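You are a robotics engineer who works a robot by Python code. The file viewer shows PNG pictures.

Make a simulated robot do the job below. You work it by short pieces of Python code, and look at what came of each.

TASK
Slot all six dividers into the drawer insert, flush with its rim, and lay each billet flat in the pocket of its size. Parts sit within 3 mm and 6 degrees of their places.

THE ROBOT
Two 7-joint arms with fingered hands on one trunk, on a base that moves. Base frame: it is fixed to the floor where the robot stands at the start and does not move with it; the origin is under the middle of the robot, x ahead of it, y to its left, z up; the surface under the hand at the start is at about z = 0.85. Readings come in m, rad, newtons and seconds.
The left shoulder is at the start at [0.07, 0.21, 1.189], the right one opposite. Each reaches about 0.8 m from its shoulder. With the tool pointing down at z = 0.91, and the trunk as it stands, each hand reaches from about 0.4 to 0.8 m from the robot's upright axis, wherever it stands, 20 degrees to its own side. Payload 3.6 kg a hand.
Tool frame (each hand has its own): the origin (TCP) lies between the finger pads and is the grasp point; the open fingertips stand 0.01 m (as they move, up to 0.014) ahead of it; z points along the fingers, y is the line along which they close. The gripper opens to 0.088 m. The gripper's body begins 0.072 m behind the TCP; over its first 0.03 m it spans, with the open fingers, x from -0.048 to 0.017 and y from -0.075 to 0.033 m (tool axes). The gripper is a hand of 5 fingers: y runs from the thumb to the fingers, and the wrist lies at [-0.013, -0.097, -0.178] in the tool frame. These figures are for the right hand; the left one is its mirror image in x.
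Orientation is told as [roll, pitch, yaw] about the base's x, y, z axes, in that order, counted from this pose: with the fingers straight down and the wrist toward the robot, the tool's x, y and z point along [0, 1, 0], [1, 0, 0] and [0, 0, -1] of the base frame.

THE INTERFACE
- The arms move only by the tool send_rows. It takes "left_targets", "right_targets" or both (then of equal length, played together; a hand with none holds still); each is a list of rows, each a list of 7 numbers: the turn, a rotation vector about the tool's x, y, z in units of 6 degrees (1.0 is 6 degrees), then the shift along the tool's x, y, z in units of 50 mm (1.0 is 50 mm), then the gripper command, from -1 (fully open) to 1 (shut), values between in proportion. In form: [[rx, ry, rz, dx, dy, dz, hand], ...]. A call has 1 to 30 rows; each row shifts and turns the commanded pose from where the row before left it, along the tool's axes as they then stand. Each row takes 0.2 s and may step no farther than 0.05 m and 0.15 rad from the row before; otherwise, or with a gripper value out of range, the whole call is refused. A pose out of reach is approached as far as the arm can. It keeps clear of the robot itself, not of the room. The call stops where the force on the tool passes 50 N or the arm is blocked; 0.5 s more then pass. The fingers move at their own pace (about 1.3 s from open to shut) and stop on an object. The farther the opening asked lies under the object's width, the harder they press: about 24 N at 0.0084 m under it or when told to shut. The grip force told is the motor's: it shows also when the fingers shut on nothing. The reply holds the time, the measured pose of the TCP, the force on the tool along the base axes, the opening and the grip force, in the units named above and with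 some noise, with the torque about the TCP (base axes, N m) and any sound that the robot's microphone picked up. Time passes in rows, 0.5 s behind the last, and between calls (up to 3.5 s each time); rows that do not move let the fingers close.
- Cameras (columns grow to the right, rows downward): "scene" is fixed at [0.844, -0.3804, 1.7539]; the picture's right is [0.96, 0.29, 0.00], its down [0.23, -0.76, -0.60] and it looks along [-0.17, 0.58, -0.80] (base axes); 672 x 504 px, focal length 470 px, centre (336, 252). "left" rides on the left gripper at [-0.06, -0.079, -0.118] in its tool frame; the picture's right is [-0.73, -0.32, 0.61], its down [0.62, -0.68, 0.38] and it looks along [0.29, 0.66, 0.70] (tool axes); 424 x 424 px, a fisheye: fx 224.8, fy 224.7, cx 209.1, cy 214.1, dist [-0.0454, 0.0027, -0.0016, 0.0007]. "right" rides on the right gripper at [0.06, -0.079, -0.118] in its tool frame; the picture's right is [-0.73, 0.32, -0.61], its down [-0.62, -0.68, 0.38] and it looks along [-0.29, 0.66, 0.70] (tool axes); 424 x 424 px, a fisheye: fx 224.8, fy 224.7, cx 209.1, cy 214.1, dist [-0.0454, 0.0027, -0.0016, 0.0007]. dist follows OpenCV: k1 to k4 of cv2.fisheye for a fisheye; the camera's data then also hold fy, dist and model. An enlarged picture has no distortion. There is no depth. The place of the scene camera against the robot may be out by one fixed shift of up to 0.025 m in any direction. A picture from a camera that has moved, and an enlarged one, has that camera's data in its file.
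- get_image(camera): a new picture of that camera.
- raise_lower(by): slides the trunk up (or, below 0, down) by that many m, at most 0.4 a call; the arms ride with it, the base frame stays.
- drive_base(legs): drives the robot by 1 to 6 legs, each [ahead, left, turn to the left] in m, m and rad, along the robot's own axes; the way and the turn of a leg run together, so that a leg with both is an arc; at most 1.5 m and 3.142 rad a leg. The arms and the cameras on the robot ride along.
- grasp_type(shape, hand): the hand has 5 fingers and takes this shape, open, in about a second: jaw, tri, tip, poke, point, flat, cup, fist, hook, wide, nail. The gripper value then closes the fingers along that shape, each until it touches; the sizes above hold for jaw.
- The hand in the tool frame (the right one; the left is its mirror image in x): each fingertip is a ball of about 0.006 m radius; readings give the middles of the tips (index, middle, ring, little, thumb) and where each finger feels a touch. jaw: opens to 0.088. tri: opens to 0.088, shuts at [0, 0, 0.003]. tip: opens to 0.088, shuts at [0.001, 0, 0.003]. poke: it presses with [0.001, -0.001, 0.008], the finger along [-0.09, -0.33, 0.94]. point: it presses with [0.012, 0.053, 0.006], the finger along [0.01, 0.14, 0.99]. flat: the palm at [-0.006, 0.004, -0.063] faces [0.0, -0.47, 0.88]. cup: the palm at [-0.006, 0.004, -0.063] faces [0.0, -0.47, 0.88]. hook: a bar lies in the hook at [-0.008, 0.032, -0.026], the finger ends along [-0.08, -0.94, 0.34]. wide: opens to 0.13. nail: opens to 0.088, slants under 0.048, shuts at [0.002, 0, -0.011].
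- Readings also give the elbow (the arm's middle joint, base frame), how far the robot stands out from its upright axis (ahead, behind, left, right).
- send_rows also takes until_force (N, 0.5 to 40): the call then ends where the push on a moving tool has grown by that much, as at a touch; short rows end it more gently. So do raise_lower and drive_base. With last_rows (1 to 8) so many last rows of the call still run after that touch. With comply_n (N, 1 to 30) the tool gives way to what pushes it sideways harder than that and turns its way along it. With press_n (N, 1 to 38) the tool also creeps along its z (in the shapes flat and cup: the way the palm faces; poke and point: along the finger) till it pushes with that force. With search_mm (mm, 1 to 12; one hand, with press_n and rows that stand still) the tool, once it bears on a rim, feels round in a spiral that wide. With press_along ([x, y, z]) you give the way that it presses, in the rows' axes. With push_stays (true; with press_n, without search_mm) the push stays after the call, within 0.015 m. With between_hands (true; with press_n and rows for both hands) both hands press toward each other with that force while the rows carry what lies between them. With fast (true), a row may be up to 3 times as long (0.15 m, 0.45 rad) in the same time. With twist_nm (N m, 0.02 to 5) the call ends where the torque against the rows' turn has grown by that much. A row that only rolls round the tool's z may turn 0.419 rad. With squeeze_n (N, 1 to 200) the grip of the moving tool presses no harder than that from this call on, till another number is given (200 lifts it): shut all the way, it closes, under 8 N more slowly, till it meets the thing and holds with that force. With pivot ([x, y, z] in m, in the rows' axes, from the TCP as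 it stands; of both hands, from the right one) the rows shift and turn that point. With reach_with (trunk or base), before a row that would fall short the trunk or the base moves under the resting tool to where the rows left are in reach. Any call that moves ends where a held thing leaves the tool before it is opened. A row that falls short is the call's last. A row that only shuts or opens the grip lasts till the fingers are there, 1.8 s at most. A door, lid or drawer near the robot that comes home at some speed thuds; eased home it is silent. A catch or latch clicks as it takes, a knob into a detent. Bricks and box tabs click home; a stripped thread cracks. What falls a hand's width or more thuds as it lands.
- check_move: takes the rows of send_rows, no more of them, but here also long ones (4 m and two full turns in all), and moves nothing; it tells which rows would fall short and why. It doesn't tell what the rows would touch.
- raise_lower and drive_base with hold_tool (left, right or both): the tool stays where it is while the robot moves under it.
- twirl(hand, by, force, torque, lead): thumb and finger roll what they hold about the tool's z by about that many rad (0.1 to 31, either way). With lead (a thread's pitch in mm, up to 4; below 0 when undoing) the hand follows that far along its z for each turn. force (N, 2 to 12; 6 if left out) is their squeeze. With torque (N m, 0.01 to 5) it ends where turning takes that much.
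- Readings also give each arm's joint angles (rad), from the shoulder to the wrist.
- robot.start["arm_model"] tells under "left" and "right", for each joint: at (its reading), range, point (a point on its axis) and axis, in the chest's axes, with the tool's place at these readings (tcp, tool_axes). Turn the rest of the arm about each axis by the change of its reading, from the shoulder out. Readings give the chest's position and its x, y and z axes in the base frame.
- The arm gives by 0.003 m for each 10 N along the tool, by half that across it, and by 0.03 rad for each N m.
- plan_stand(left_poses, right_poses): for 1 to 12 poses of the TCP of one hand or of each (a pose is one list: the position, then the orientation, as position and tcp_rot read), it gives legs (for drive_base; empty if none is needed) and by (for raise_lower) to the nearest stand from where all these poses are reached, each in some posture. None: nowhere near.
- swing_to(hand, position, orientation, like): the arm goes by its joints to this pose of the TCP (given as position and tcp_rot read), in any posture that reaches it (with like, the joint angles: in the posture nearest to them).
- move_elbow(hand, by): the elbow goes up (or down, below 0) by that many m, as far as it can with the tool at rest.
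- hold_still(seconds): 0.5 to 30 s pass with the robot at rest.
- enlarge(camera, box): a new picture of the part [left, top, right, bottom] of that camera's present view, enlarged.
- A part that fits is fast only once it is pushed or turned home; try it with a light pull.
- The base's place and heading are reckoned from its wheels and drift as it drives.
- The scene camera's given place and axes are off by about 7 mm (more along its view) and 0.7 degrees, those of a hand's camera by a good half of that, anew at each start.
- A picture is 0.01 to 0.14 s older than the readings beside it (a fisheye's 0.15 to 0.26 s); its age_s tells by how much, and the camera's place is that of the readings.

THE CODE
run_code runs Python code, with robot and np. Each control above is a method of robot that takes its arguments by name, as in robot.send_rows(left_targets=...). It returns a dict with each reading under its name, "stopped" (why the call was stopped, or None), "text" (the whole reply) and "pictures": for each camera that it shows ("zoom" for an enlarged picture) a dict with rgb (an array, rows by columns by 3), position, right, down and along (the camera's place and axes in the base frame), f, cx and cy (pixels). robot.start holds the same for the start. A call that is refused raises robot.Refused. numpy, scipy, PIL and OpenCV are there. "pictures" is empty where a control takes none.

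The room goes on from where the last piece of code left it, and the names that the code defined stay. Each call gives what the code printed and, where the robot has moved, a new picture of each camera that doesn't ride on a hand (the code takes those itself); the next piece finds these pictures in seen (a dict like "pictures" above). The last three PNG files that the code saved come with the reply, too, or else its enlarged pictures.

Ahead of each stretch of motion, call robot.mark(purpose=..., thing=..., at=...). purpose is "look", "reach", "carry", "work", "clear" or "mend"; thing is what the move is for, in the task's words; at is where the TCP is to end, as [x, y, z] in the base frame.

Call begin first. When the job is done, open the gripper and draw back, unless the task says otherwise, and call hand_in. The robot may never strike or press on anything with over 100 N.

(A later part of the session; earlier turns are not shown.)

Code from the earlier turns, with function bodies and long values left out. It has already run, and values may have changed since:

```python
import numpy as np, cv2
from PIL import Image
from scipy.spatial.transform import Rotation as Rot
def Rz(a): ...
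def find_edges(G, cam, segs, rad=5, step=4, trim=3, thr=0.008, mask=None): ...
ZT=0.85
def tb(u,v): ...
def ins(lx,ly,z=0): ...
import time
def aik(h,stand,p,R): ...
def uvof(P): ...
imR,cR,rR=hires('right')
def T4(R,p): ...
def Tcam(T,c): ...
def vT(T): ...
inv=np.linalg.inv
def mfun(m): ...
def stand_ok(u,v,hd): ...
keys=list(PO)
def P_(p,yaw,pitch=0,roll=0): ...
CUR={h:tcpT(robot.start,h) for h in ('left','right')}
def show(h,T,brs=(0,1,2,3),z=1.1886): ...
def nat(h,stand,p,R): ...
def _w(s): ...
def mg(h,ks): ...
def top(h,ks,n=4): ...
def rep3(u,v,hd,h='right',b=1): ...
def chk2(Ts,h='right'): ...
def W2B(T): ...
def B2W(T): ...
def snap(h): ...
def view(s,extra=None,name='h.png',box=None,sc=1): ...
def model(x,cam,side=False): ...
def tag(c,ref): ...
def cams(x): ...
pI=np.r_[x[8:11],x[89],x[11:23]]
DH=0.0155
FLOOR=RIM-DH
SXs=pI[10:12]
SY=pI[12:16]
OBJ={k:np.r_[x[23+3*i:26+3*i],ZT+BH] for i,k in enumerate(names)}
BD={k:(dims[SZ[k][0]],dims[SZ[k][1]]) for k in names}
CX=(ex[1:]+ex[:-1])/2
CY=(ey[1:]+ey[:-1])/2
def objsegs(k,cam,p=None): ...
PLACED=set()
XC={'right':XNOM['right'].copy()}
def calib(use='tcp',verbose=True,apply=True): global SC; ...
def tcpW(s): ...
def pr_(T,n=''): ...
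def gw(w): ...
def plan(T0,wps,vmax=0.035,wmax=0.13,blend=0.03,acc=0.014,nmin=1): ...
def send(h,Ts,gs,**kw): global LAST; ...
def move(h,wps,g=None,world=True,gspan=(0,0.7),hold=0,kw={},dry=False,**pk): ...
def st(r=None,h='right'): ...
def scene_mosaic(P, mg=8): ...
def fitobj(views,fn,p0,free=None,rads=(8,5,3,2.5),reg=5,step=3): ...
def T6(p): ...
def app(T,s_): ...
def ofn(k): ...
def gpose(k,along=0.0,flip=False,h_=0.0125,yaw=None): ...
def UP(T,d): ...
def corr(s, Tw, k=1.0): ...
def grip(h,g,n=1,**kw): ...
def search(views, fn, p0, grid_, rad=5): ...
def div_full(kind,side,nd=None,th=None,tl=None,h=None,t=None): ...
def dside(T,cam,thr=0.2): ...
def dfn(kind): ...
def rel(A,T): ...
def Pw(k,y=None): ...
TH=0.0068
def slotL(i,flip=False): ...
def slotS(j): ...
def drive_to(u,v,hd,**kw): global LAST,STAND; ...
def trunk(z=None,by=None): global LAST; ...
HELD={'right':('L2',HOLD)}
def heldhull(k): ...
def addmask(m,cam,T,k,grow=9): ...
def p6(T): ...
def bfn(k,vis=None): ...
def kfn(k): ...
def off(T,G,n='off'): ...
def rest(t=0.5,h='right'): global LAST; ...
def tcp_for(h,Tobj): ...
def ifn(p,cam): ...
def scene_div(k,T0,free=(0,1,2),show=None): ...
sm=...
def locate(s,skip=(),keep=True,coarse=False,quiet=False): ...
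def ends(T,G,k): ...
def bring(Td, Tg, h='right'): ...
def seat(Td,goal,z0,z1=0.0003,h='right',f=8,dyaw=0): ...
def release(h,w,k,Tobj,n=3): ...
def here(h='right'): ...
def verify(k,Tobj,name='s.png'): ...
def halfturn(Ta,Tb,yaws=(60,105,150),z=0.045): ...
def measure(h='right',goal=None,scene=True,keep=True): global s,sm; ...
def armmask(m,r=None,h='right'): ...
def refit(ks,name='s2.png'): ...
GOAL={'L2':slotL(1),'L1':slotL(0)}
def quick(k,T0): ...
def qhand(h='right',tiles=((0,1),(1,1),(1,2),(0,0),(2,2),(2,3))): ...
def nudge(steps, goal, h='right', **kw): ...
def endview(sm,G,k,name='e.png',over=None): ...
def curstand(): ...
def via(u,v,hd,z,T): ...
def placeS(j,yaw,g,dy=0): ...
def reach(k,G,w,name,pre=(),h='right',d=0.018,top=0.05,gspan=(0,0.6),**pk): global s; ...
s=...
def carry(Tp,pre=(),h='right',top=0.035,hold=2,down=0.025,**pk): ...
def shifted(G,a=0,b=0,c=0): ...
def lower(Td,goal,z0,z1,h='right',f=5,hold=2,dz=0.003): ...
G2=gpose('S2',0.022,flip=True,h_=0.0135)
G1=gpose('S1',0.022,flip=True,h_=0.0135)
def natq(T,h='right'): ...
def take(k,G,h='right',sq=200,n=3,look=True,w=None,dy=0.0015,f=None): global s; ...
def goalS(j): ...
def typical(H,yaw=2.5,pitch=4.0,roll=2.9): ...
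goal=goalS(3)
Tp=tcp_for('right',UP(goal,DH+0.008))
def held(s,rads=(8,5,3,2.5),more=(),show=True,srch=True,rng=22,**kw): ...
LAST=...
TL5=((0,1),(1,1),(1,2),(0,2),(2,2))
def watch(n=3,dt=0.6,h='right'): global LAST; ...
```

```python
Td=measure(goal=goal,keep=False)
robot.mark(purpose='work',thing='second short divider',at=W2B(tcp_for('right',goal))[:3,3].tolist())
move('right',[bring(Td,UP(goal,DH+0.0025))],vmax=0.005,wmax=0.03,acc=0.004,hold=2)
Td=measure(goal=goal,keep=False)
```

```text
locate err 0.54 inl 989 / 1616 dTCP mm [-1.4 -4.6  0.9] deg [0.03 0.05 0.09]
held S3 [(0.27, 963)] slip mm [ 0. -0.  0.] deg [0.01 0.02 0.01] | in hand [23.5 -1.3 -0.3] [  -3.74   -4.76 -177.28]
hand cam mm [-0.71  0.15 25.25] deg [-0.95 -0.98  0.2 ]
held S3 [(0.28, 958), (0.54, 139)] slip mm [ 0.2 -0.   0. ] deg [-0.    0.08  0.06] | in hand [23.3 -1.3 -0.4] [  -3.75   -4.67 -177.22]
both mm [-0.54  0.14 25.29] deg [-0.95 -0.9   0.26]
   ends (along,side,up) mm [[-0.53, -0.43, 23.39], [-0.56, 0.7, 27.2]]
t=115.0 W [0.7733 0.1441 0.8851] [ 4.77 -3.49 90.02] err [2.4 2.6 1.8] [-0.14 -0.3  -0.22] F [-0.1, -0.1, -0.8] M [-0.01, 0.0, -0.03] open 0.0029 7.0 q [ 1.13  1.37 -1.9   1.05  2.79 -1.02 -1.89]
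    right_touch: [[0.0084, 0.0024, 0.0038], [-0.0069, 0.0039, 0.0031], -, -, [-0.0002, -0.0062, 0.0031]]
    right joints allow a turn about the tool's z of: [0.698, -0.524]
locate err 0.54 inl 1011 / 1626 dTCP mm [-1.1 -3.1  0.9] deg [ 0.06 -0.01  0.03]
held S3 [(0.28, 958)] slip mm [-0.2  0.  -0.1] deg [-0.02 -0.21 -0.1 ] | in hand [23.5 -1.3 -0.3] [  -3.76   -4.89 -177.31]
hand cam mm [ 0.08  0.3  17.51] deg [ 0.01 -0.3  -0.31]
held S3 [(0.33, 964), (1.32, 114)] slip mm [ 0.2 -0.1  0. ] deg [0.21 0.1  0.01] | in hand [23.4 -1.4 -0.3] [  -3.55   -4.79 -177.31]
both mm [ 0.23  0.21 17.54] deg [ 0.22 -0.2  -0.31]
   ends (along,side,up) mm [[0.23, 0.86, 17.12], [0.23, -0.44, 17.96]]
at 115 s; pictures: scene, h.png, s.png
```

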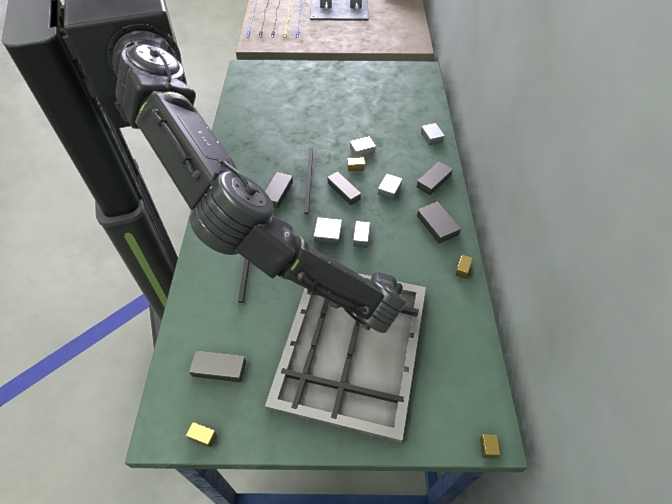

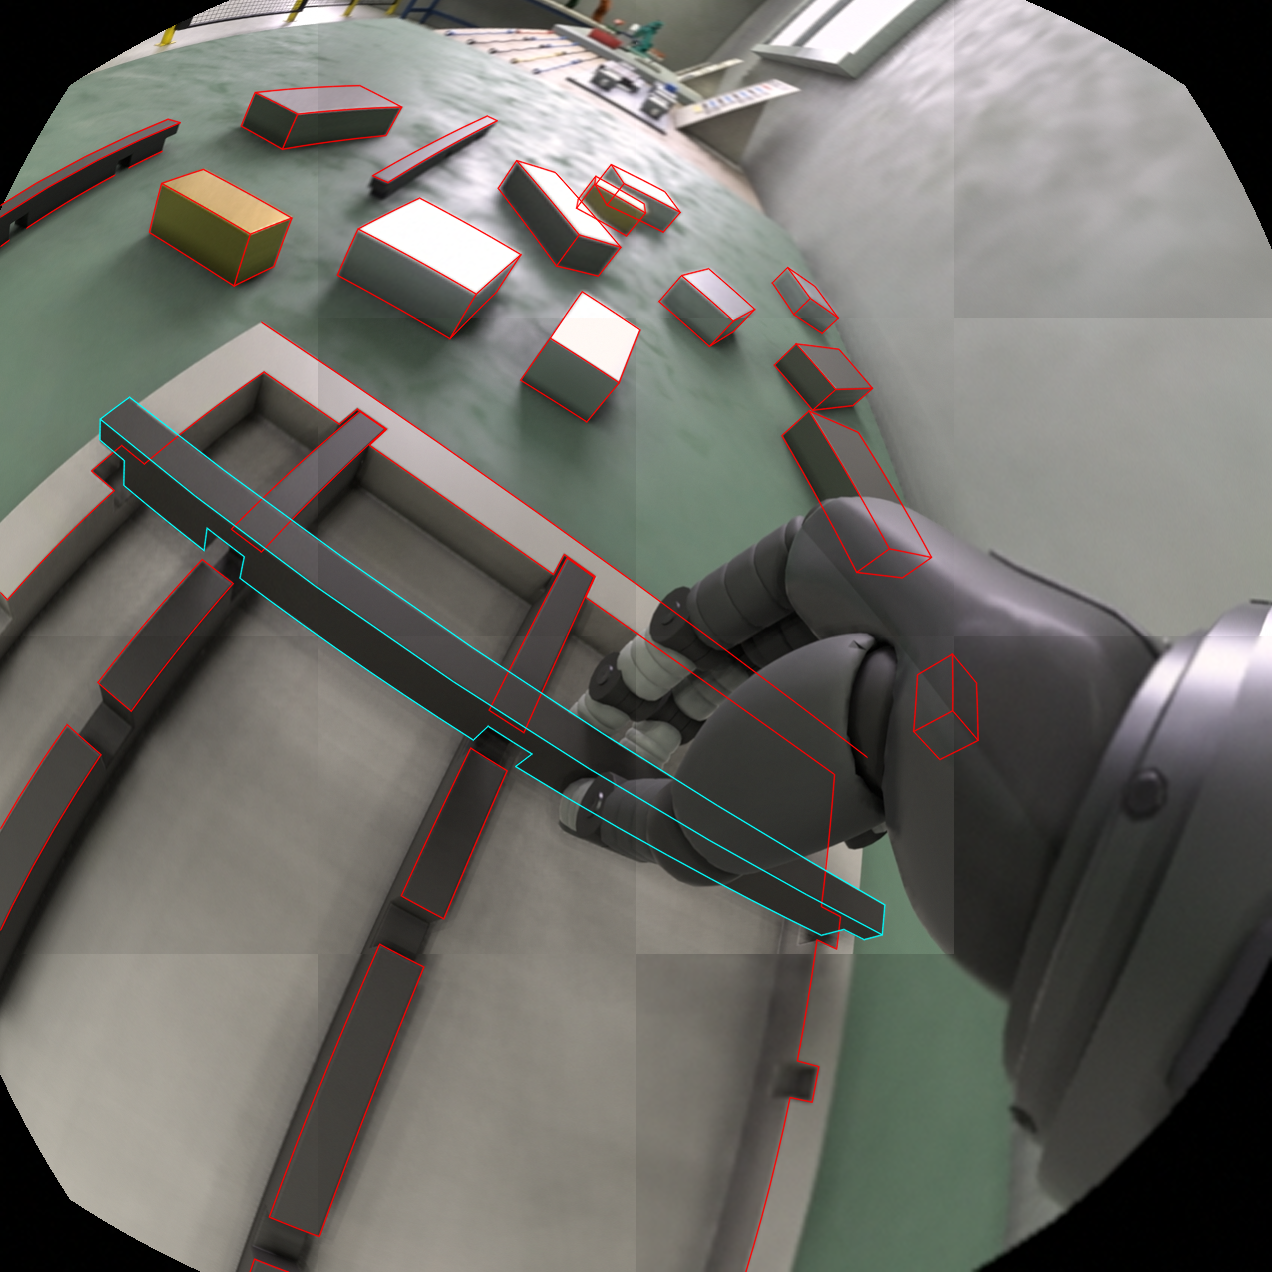

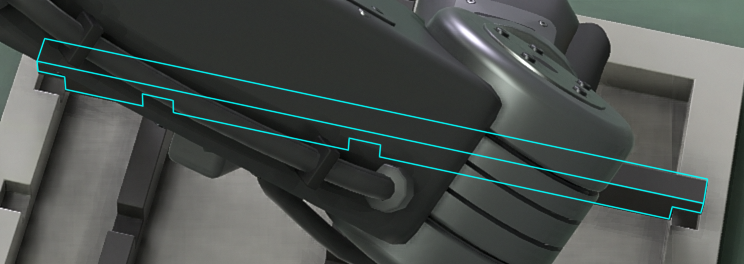

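```python
def finish(Td,goal,k,tol=1.6,gain=0.8):
    d=inv(goal)@Td; P=ends(Td,goal,k); a,b,c=d[:3,3]*1e3; y=np.degrees(vT(d)[2])
    if max(abs(P[:,1]).max()*1e3,abs(a))>tol: print('not seated: too far off'); return None
    n=4; nudge([(-a*gain,-b*gain,-0.3,-y*gain)]+[(0,0,-(c-0.3+0.3)/n,0)]*n+[(0,0,0,0)],goal,until_force=5)
    Td=measure(goal=goal,keep=False); endview(sm,goal,k); return Td
lower(Td,goal,DH+0.0015,TH+0.0022)
Td=measure(goal=goal,keep=False)
T2=finish(Td,goal,'S3')
```

```text
t=116.4 W [0.7713 0.1434 0.8752] [ 4.88 -3.37 90.54] err [0.7 2.  0.6] [-0.03 -0.37 -0.  ] F [0.4, 0.6, 0.0] M [0.01, 0.0, -0.04] open 0.0029 7.1 q [ 1.09  1.35 -1.86  1.03  2.79 -1.02 -1.9 ]
    right_touch: [[0.0078, 0.003, 0.004], [-0.0064, 0.0045, 0.0027], -, -, [-0.0002, -0.0059, 0.0031]]
    right joints allow a turn about the tool's z of: [0.698, -0.349]
locate err 0.48 inl 1025 / 1646 dTCP mm [ 0.5 -3.3  1.6] deg [ 0.15 -0.07 -0.01]
held S3 [(0.26, 948)] slip mm [-0.2  0.1 -0.1] deg [-0.09 -0.21 -0.05] | in hand [23.6 -1.3 -0.2] [  -3.64   -5.   -177.35]
hand cam mm [-0.33 -0.77  8.29] deg [ 0.1  -0.36  0.12]
held S3 [(0.27, 946), (0.48, 116)] slip mm [ 0.1 -0.   0. ] deg [0.   0.04 0.03] | in hand [23.5 -1.3 -0.2] [  -3.64   -4.96 -177.32]
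both mm [-0.24 -0.77  8.3 ] deg [ 0.11 -0.32  0.15]
   ends (along,side,up) mm [[-0.24, -1.1, 7.63], [-0.24, -0.45, 8.97]]
   ends (along,side,up) mm [[-0.24, -1.1, 7.63], [-0.24, -0.45, 8.97]]
STOPPED: stopped in row 6 (right hand): the force on the tool changed by as much as was asked; the commanded pose now lies on the row's line, as far along as the tool got
t=118.2 W [0.7723 0.145  0.8721] [ 4.77 -3.37 90.54] err [0. 0. 0.] [ 0.  0. -0.] F [-0.4, 1.0, 2.6] M [-0.02, -0.03, 0.04] open 0.0039 6.9 q [ 1.    1.35 -1.76  1.02  2.76 -1.03 -1.89]
    right_touch: [[0.0071, 0.0032, 0.0031], [-0.0074, 0.0042, 0.0032], -, -, [-0.0004, -0.0071, 0.0028]]
    right joints allow a turn about the tool's z of: [0.698, -0.349]
    stopped in row 6 (right hand): the force on the tool changed by as much as was asked; the commanded pose now lies on the row's line, as far along as the tool got
locate err 0.51 inl 1008 / 1658 dTCP mm [-0.5 -3.6  0.1] deg [ 0.15 -0.03  0.01]
held S3 [(0.27, 867)] slip mm [-0.2  0.7 -1.1] deg [ 0.18 -2.31 -0.38] | in hand [23.6 -0.6  1. ] [  -3.44   -7.29 -177.56]
hand cam mm [-0.4   1.22  2.52] deg [ 0.28 -2.71 -0.22]
held S3 [(0.17, 858), (0.39, 117)] slip mm [ 0.4  0.9 -1.3] deg [-0.42 -0.46 -0.29] | in hand [23.1  0.2  2.2] [  -3.83   -7.77 -177.82]
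both mm [0.05 2.08 1.25] deg [-0.14 -3.17 -0.52]
   ends (along,side,up) mm [[0.24, 3.17, -5.46], [-0.14, 0.99, 7.96]]
at 118 s; pictures: scene, h.png, s.png, e.png
```

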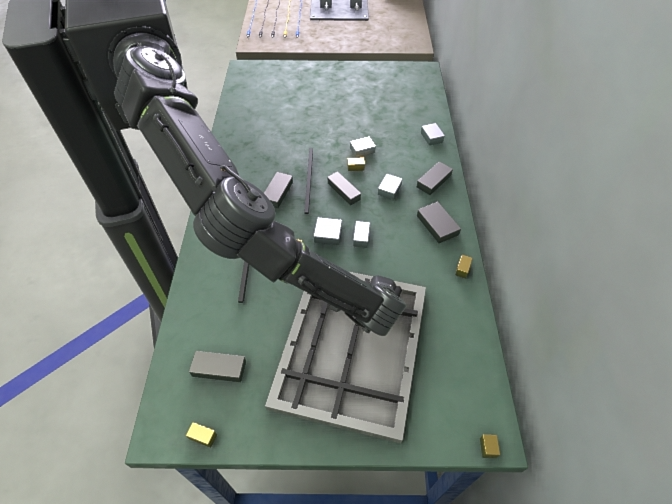

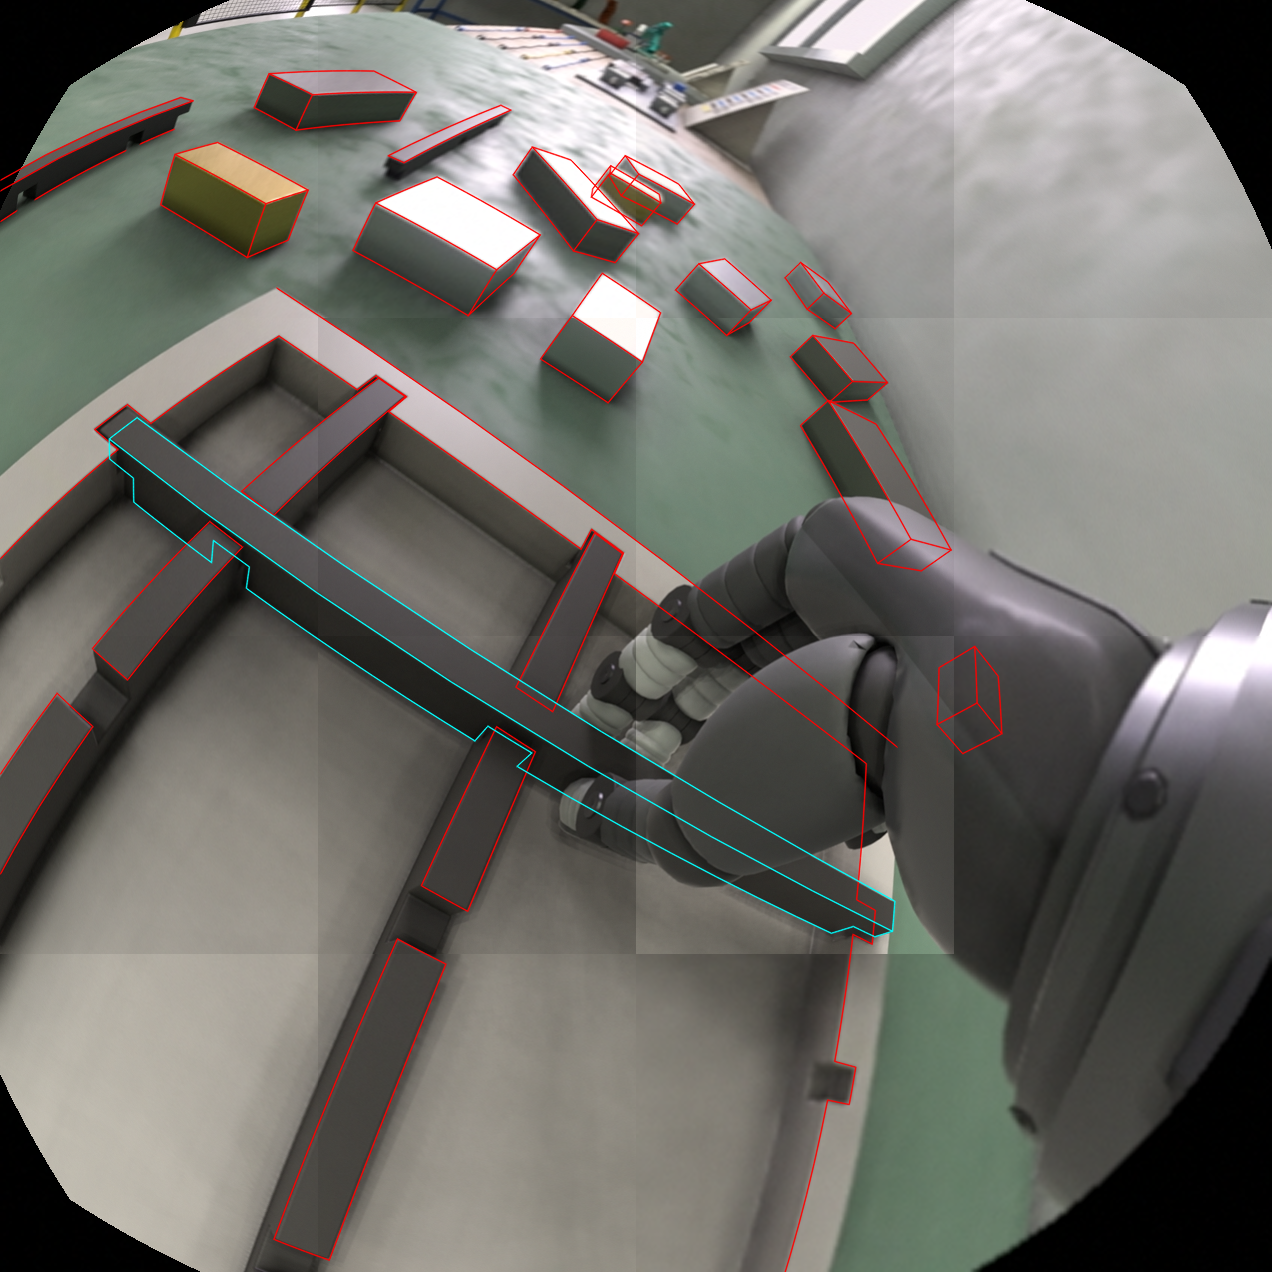

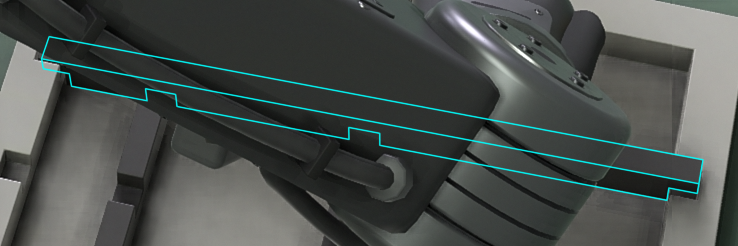

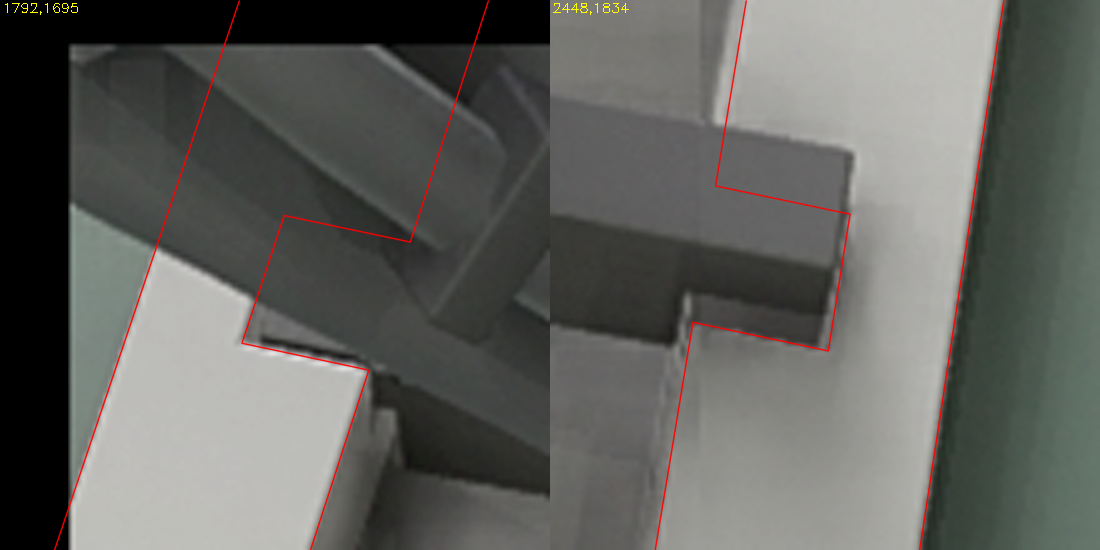

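```python
nudge([(0,-0.7,0,-0.2),(0,-0.7,-0.3,-0.2),(0,-0.2,-1.2,0),(0,0,-1.5,0),(0,0,0,0)],goal,until_force=5)
HELD['right']=('S3',typical(HELD['right'][1],yaw=2.4,pitch=6,roll=3.6)@T4(np.eye(3),[0,0,0.002]))
Td=measure(goal=goal,keep=False); endview(sm,goal,'S3')
```

```text
t=119.3 W [0.7731 0.1443 0.8698] [ 4.77 -3.43 90.14] err [0.7 1.1 0.7] [ 0.06 -0.   -0.  ] F [-0.5, 2.4, 0.2] M [0.01, -0.01, 0.01] open 0.0039 7.1 q [ 0.95  1.35 -1.69  1.01  2.74 -1.03 -1.88]
    right_touch: [[0.0071, 0.0044, 0.0037], [-0.0073, 0.0043, 0.0027], -, -, [0.0, -0.007, 0.0032]]
    right joints allow a turn about the tool's z of: [0.873, -0.349]
locate err 0.46 inl 1045 / 1654 dTCP mm [-0.9 -4.5  0.2] deg [ 0.11  0.07 -0.1 ]
held S3 [(0.22, 859)] slip mm [ 0.1  1.9 -0. ] deg [-1.23 -0.28  0.05] | in hand [23.2  0.1  1.7] [  -4.84   -6.28 -177.53]
hand cam mm [ 0.32  0.51 -0.39] deg [-1.1  -1.58 -0.65]
held S3 [(0.27, 877), (0.43, 119)] slip mm [-0.1 -0.7  1. ] deg [0.4  0.45 0.28] | in hand [23.3 -0.5  0.7] [  -4.46   -5.81 -177.29]
both mm [ 0.23 -0.15  0.58] deg [-0.7  -1.13 -0.37]
   ends (along,side,up) mm [[0.26, 0.62, -1.82], [0.21, -0.91, 2.97]]
at 119 s; pictures: scene, h.png, s.png, e.png
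```

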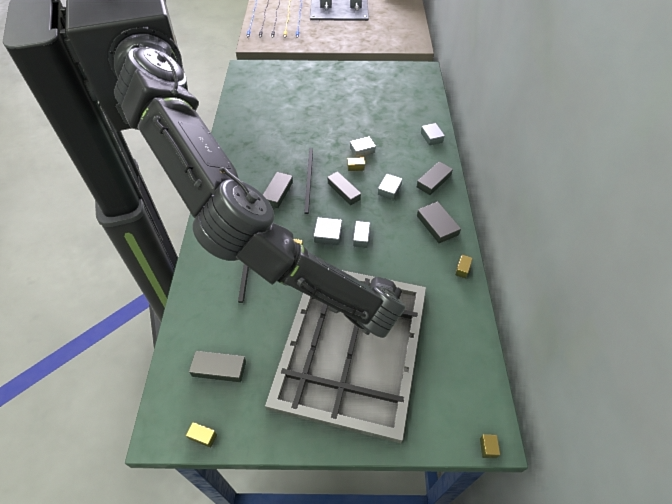

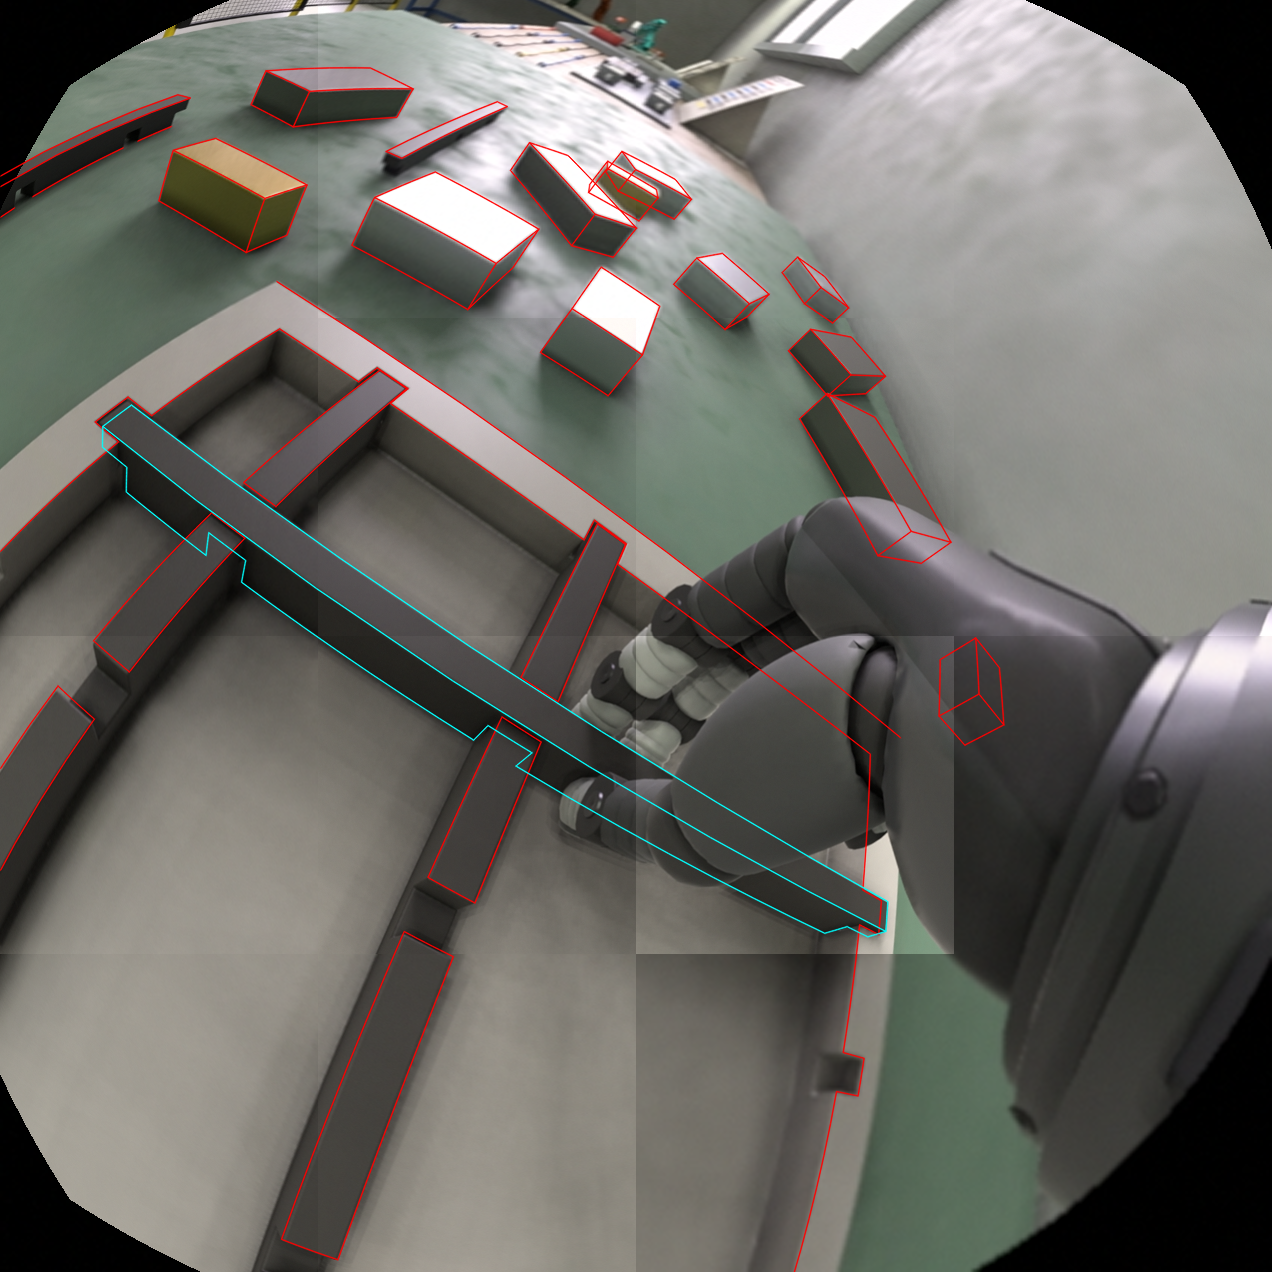

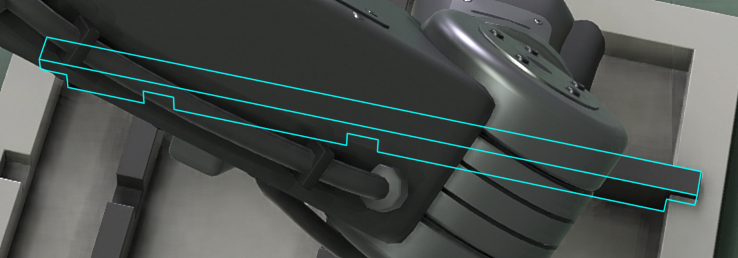

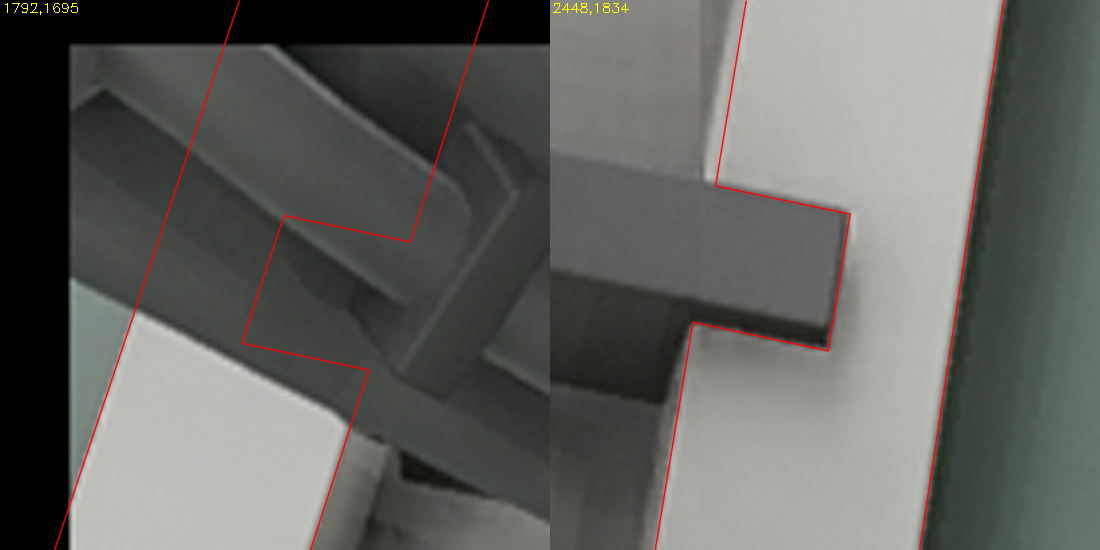

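```python
nudge([(0,0.4,-1.7,0)],goal)
robot.mark(purpose='clear',thing='second short divider',at=UP(CUR['right'],0.05)[:3,3].tolist())
release('right',0.022,'S3',goal,n=2)
def nat2(stand,T,h='right'):
    r=aik(h,stand,T[:3,3],T[:3,:3])
    if r is None: return -1
    Q,m,el=r; ok=(Q[0,:,2]<-1.25)&(Q[0,:,1]<1.45); return np.where(ok,m[0],-1).max()
def sopt(jobs,us,vs,hds,zs,n=5):
    out=[]
    for u in us:
      for v in vs:
        for hd in hds:
          if not stand_ok(u,v,hd): continue
          for z in zs:
            st_=(*tb(u,v),np.radians(hd),z); m=[]
            for T in jobs:
                m.append(nat2(st_,T))
                if m[-1]<0: break
            out.append((min(m),u,v,hd,z,np.round(m,2)))
    out.sort(key=lambda t:-t[0])
    for o_ in out[:n]: print(np.round(o_[:5],2),o_[5])
US=np.arange(-0.32,-0.1,0.03); VS=np.arange(0.3,0.66,0.04)
sopt([G1,G2,placeS(1,90,0.022),placeS(2,90,0.022)],US,VS,range(15,70,6),(1.2,1.275,1.35))
print(); sopt([G2,placeS(2,90,0.022)],US,VS,range(15,70,6),(1.275,),3)
print(); sopt([G1,placeS(1,90,0.022)],US,VS,range(5,70,6),(1.275,),3)
```

```text
t=119.8 W [0.7724 0.1438 0.8677] [ 4.77 -3.43 90.14] err [0.  0.2 0.3] [ 0.06 -0.   -0.  ] F [-1.3, 1.6, 1.2] M [0.01, 0.01, 0.01] open 0.004 7.7 q [ 0.94  1.34 -1.68  1.01  2.74 -1.03 -1.88]
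    right_touch: [[0.0075, 0.0038, 0.0031], [-0.0066, 0.0041, 0.0027], -, -, [-0.0005, -0.0058, 0.0034]]
    right joints allow a turn about the tool's z of: [0.873, -0.349]
t=121.5 W [0.7724 0.1435 0.8669] [ 4.77 -3.43 90.14] err [ 0.  -0.1 -0.5] [ 0.06 -0.   -0.  ] F [0.8, -0.2, -0.2] M [-0.02, -0.03, 0.04] open 0.0211 0.0 q [ 0.94  1.34 -1.68  1.    2.75 -1.03 -1.89]
    right joints allow a turn about the tool's z of: [0.873, -0.349]
[ 0.11 -0.26  0.42 33.    1.2 ] [0.11 0.19 0.2  0.14]
[ 0.1  -0.29  0.38 45.    1.2 ] [0.1  0.3  0.32 0.26]
[ 0.09 -0.26  0.34 45.    1.2 ] [0.09 0.13 0.5  0.55]
[ 0.09 -0.23  0.46 27.    1.2 ] [0.09 0.2  0.24 0.26]
[ 0.09 -0.26  0.38 39.    1.2 ] [0.09 0.18 0.41 0.45]

[ 0.37 -0.26  0.34 57.    1.27] [0.37 0.54]
[ 0.37 -0.29  0.34 63.    1.27] [0.39 0.37]
[ 0.36 -0.26  0.38 51.    1.27] [0.36 0.46]

[ 0.15 -0.23  0.34 29.    1.27] [0.15 0.31]
[ 0.15 -0.26  0.3  41.    1.27] [0.15 0.41]
[ 0.15 -0.29  0.3  47.    1.27] [0.15 0.2 ]
at 122 s; pictures: scene
```

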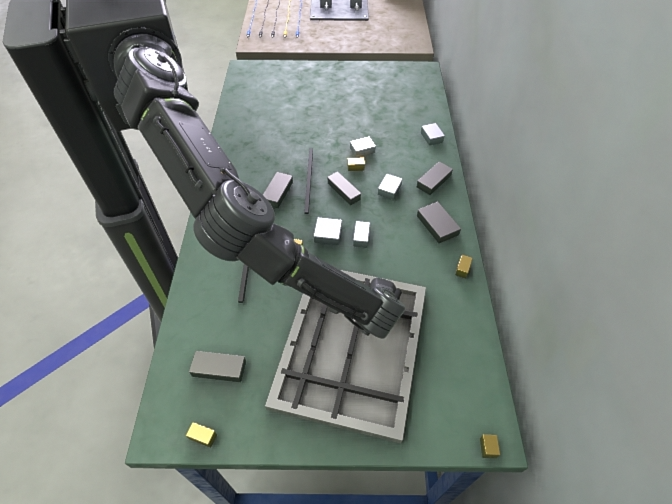

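```python
ch=Tcam(XC['right'],cR)
def onx(uv,x):
    d=ch.ray(np.array(uv,float)); return ((ch.p+d*(x-ch.p[0])/d[0])*1e3).round(1)
print('open88 idx DIP',onx((660,598),0.011),'PIP',onx((705,568),0.0125),'thumb IP',onx((543,922),0.007),'tips (49.4,2.2) (-50.5,1)')
print('open26 idx DIP',onx((625,640),0.013),'PIP',onx((686,581),0.014),'thumb IP',onx((580,850),0.0068),'tips (18.2,4.1) (-18.9,1.6)')
def billetG(k,yaw,h_=0.019,dx=0): return P_(np.r_[OBJ[k][:2],ZT+h_],yaw)@T4(np.eye(3),[dx,0,0])
def billetP(i,j,yaw): return P_(ins(CX[i],CY[j],FLOOR+0.021),np.degrees(pI[2])+yaw)
def rep4(u,v,hd,zs=(1.17,1.22,1.275,1.33)):
    f=lambda T:''.join(str(int(min(9,x*10))) if x>0.03 else '-' for x in [nat2((*tb(u,v),np.radians(hd),z),T) for z in zs])
    print('STAND',u,v,hd,stand_ok(u,v,hd),zs)
    g=[(k[1],k[2],f(billetG(k[1],k[2]))) for k in keys if k[0]=='g' and k[1] in BD and k[1] not in PLACED]
    print('  g:',' '.join(f'{a}@{b}[{c}]' for a,b,c in g if c.strip('-0')))
    for y in (0,90): print('    place',y,' | '.join(' '.join(f(billetP(i,j,y)) for j in range(5)) for i in range(3)))
for a in [(-0.25,0.40,36),(-0.23,0.38,33),(-0.07,0.42,30),(-0.09,0.45,45),(-0.08,0.68,35),(-0.1,0.68,50),(-0.05,0.75,30)]: rep4(*a)
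```

```text
open88 idx DIP [ 11.   41.1 -10. ] PIP [ 12.5  37.6 -29. ] thumb IP [  7.  -44.2 -12.8] tips (49.4,2.2) (-50.5,1)
open26 idx DIP [13.  26.3 -6. ] PIP [ 14.   33.6 -25.7] thumb IP [  6.8 -28.8 -14.5] tips (18.2,4.1) (-18.9,1.6)
STAND -0.25 0.4 36 True (1.17, 1.22, 1.275, 1.33)
  g: st5@100[---2] al4@9[3334] al4@99[7752] al5@10[442-] br2@3[2122] br2@93[7889]
    place 0 --56 2344 2234 2233 2233 | -567 3456 3445 3445 3344 | 6686 5676 5565 4563 454-
    place 90 --44 6676 6777 6788 7788 | 4444 4555 5665 6664 6663 | ---- ---- 0--- ---- ----
STAND -0.23 0.38 33 True (1.17, 1.22, 1.275, 1.33)
  g: st5@100[---6] al4@9[3334] al4@99[7752] al5@10[441-] br2@3[1222] br2@93[7788]
    place 0 -345 2234 2233 2223 2233 | 4456 3445 3344 3344 3344 | 5677 5667 4566 4554 4541
    place 90 -666 6777 6788 7788 7788 | 4555 5666 6666 6775 6764 | 20-- 21-- 31-- 1--- ----
STAND -0.07 0.42 30 True (1.17, 1.22, 1.275, 1.33)
  g: st2@54[4443] st4@44[2---] al3@82[31--] al4@9[2111] al4@99[5678] al5@10[2222] al5@100[7788] br2@-87[1110] br2@93[1245] br3@-5[2---] br5@15[42--]
    place 0 ---3 --12 ---0 ---0 0000 | ---4 --23 0112 1111 1111 | --67 3445 2334 2334 2233
    place 90 ---- ---6 --45 2345 2346 | ---4 --37 -567 4567 4568 | -555 5566 6677 6787 6788
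STAND -0.09 0.45 45 True (1.17, 1.22, 1.275, 1.33)
  g: st2@54[4445] st4@44[7641] al1@38[1---] al3@-8[122-] al3@82[7753] al4@9[1001] al4@99[3457] al5@10[1122] al5@100[6789] br1@21[2321] br1@111[653-] br2@-87[1111] br2@93[-024] br3@-5[344-] br3@85[1---] br5@15[31--]
    place 0 ---- ---- ---1 ---0 ---- | ---- ---- ---3 --12 -011 | ---- ---- ---5 -334 2234
    place 90 ---- ---- ---- ---0 --25 | ---- ---- ---- ---7 --67 | ---- ---- ---2 --54 6787
STAND -0.08 0.68 35 True (1.17, 1.22, 1.275, 1.33)
  g: st2@54[2356] st3@-25[2---] st4@44[7864] al1@38[4445] al1@128[5553] al3@-8[2223] al3@82[7888] al4@9[-112] al4@99[-057] al5@10[2334] al5@100[6777] br1@21[2223] br1@111[7778] br3@-5[564-]
    place 0 ---- ---- ---- ---- ---- | ---- ---- ---- ---- ---0 | ---3 ---3 ---9 ---9 --78
    place 90 ---0 ---- ---- ---- ---- | ---- ---1 ---- ---1 ---2 | ---- ---- 11-- 222- 3333
STAND -0.1 0.68 50 True (1.17, 1.22, 1.275, 1.33)
  g: st2@54[1245] st2@-126[-001] st3@-25[223-] st4@44[7986] al1@38[3344] al1@128[6666] al3@-8[1122] al3@82[7899] al4@9[---2] al5@10[---4] al5@100[---2] br1@21[2222] br1@111[7789] br3@-5[6652] br4@-3[--12]
    place 0 ---- ---- ---- ---- ---- | ---- ---- ---- ---- ---- | ---2 ---- ---- ---- ----
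    place 90 ---- ---1 ---- ---- ---- | ---- ---- ---1 ---- ---- | ---- ---- ---- --0- ---1
STAND -0.05 0.75 30 True (1.17, 1.22, 1.275, 1.33)
  g: st2@54[1245] st2@-126[0001] st3@-25[223-] st4@44[7875] al1@38[3344] al1@128[6666] al2@35[1---] al3@-8[2223] al3@82[7889] al4@9[--23] al4@99[--67] al5@10[2345] al5@100[5666] br1@21[2222] br1@111[7778] br2@3[---2] br3@-5[6640] br4@-3[---4]
    place 0 ---- ---- ---- ---- ---- | ---- ---- ---- ---- ---- | --0- ---3 ---8 ---9 --19
    place 90 ---- ---0 ---- ---- ---- | ---- ---- ---1 ---1 ---2 | ---- ---- ---- 11-- 222-
at 122 s; pictures: none, as the robot has not moved
```

```python
def oracle(u,v,hd,z,Ts,lead=None):
    lead=[UP(CUR['right'],0.06)] if lead is None else lead
    t=chk2(lead+[via(u,v,hd,z,T) for T in Ts])
    if t.startswith('every'): return 'ok'
    rows=[int(x)-len(lead) for x in t.split('row ')[1].split('(')[0].replace(',',' ').split()]
    return f"x{rows[0]}:"+t.split(': ')[2].split(' at its')[0].split(';')[0].replace('joint ','j').replace('the arm is ','')[:22]
def job(G,Pl,a=0.06): return [UP(G,a),G,UP(G,a),UP(Pl,a),Pl]
t0=time.time()
for u,v,hd in [(-0.25,0.40,36),(-0.23,0.38,36),(-0.22,0.42,32),(-0.24,0.36,42),(-0.2,0.40,36)]:
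    for z in (1.2,1.275):
        J={'S2':job(G2,placeS(2,87,0.022)),'S1':job(G1,placeS(1,87,0.022)),'st1':job(billetG('st1',-2.5),billetP(2,1,90)),'st5':job(billetG('st5',100),billetP(2,0,90)),'br4':job(billetG('br4',87),billetP(0,0,0)),'br2':job(billetG('br2',93),billetP(0,2,0))}
        lead=[UP(CUR['right'],0.06),via(u,v,hd,z,P_([0.62,0.25,0.94],40))]
        print(u,v,hd,z,{k:oracle(u,v,hd,z,j_,lead) for k,j_ in J.items()})
print(time.time()-t0)
```

```text
-0.25 0.4 36 1.2 {'S2': 'ok', 'S1': 'ok', 'st1': 'x5:stretched', 'st5': 'x5:j5, 6', 'br4': 'ok', 'br2': 'ok'}
-0.25 0.4 36 1.275 {'S2': 'ok', 'S1': 'ok', 'st1': 'x4:stretched', 'st5': 'x4:stretched', 'br4': 'ok', 'br2': 'ok'}
-0.23 0.38 36 1.2 {'S2': 'ok', 'S1': 'ok', 'st1': 'ok', 'st5': 'ok', 'br4': 'ok', 'br2': 'ok'}
-0.23 0.38 36 1.275 {'S2': 'x2:the arm would meet the', 'S1': 'ok', 'st1': 'x5:stretched', 'st5': 'x5:stretched', 'br4': 'ok', 'br2': 'ok'}
-0.22 0.42 32 1.2 {'S2': 'ok', 'S1': 'ok', 'st1': 'ok', 'st5': 'ok', 'br4': 'ok', 'br2': 'ok'}
-0.22 0.42 32 1.275 {'S2': 'ok', 'S1': 'ok', 'st1': 'x5:stretched', 'st5': 'x4:j6', 'br4': 'ok', 'br2': 'ok'}
-0.24 0.36 42 1.2 {'S2': 'ok', 'S1': 'ok', 'st1': 'ok', 'st5': 'ok', 'br4': 'ok', 'br2': 'ok'}
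-0.24 0.36 42 1.275 {'S2': 'ok', 'S1': 'ok', 'st1': 'ok', 'st5': 'ok', 'br4': 'ok', 'br2': 'ok'}
-0.2 0.4 36 1.2 {'S2': 'ok', 'S1': 'ok', 'st1': 'ok', 'st5': 'ok', 'br4': 'ok', 'br2': 'ok'}
-0.2 0.4 36 1.275 {'S2': 'ok', 'S1': 'ok', 'st1': 'ok', 'st5': 'ok', 'br4': 'ok', 'br2': 'ok'}
37.85438108444214
at 122 s; pictures: scene
```

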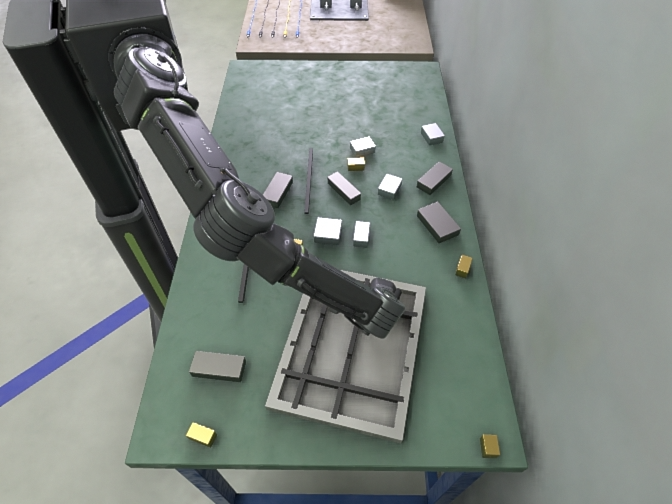

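```python
import inspect
p=robot.get_image(camera='scene')['pictures']['scene']
Image.fromarray(cv2.resize(p['rgb'],None,fx=2,fy=2,interpolation=cv2.INTER_CUBIC)).save('sc.png')
smI=refit(['S3','S4','L1','L2'])
```

```text
insert shift [-0.08  0.06  0.    0.  ] [(0.15, 1711)]
S3 [(0.41, 86)] mm [ 0.89 -0.31  0.  ] deg [ 0.    0.   -0.15]
S4 [(0.34, 742)] mm [0.58 0.32 0.  ] deg [0.   0.   0.16]
L1 [(0.49, 568)] mm [0.04 0.05 0.  ] deg [ 0.    0.   -0.12]
L2 [(0.63, 520)] mm [ 0.05 -0.15  0.  ] deg [ 0.    0.   -0.23]
at 122 s; pictures: sc.png, s2.png
```

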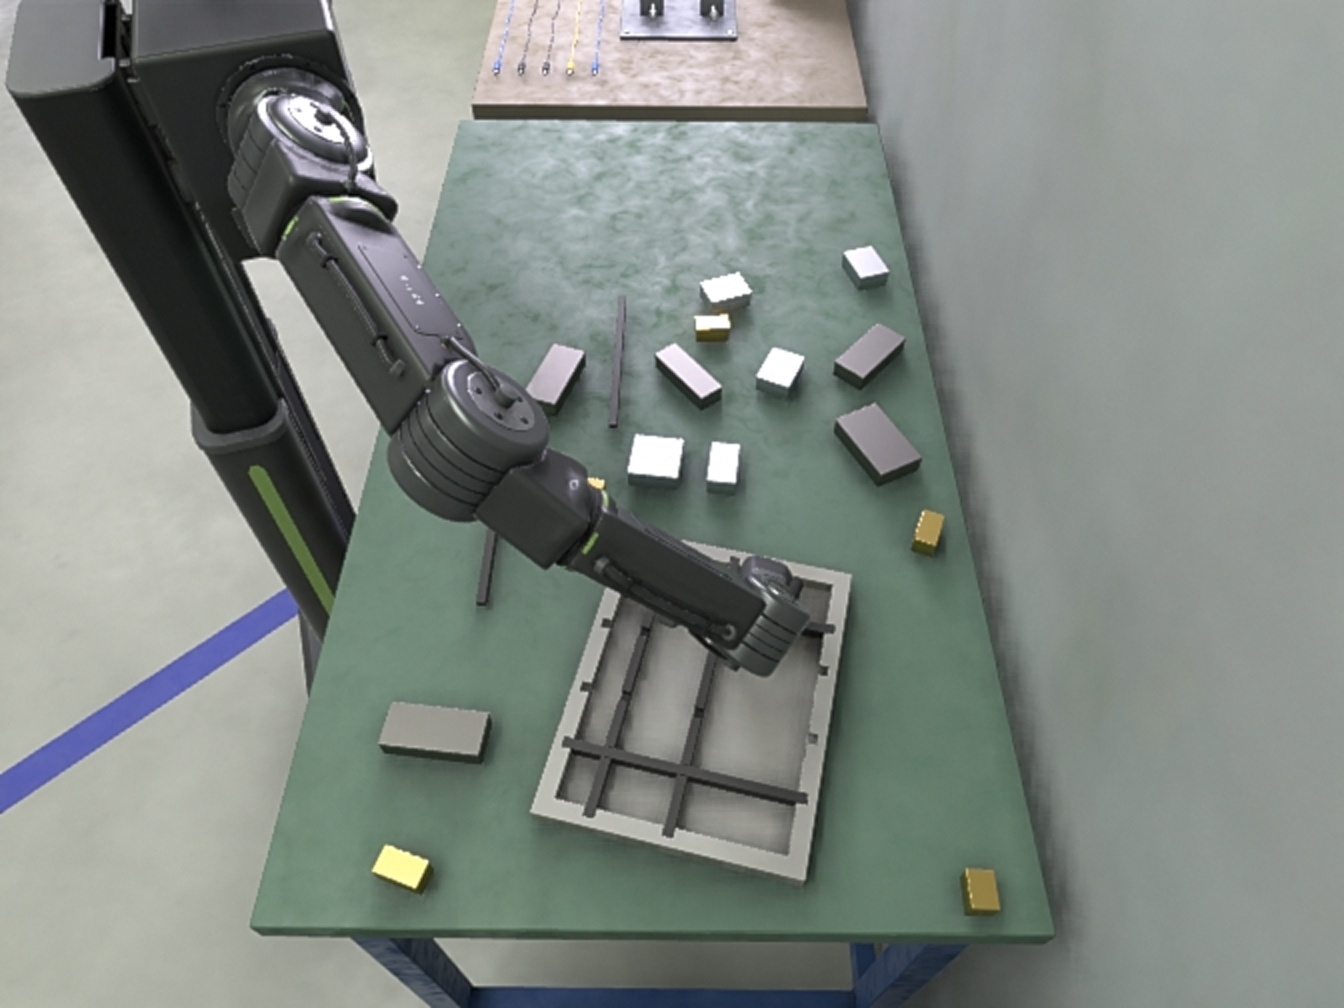

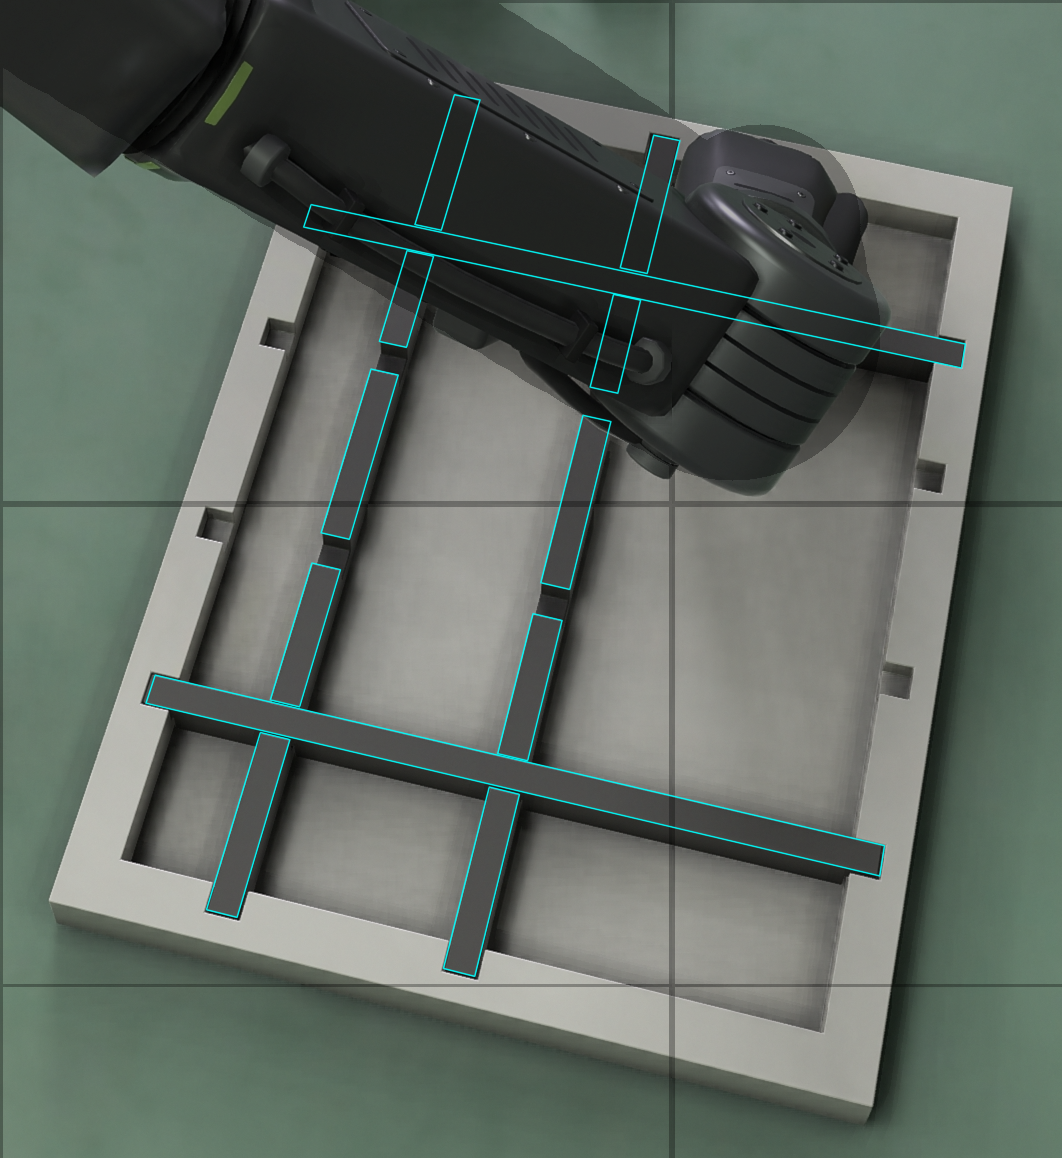

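```python
G2=gpose('S2',0.022,flip=True,h_=0.0135); pr_(G2,'G2'); pr_(G1,'G1')
print(uvof(here()[:3,3]),uvof(G2[:3,3]),uvof(G1[:3,3]))
Tl=UP(here(),0.07)
for f in (0.25,0.5,0.75,1):
    u,v,hd=np.array([-0.08,0.68,35])*(1-f)+np.array([-0.2,0.40,36])*f
    print(f,stand_ok(u,v,hd),oracle(u,v,hd,1.274,[Tl]),round(nat2((*tb(u,v),np.radians(hd),1.274),Tl),2))
print(oracle(-0.2,0.40,36,1.274,[Tl,UP(G2,0.06),G2]))
print('from C:',chk2([W2B(T) for T in [Tl,UP(G2,0.08),G2]]))
rep4(-0.2,0.40,36)
```

```text
G2 [0.5192 0.4537 0.8635] [ 0.    0.   15.79]
G1 [0.4643 0.1648 0.8635] [ 0.    0.   16.19]
[0.4591 0.3171] [0.3025 0.6855] [0.1692 0.4235]
0.25 True ok 0.41
0.5 True ok 0.51
0.75 True ok 0.54
1 True ok 0.56
ok
from C: every row is in reach
STAND -0.2 0.4 36 True (1.17, 1.22, 1.275, 1.33)
  g: st2@54[431-] al4@9[2233] al4@99[7786] al5@10[3344] al5@100[642-] br2@3[1111] br2@93[5679]
    place 0 ---5 -234 1223 1122 1222 | --56 3445 2334 2334 2234 | 5678 4567 4556 4456 4456
    place 90 ---4 --76 6789 6789 7889 | -044 5666 6777 6778 6777 | 222- 333- 443- 452- 430-
at 122 s; pictures: scene
```

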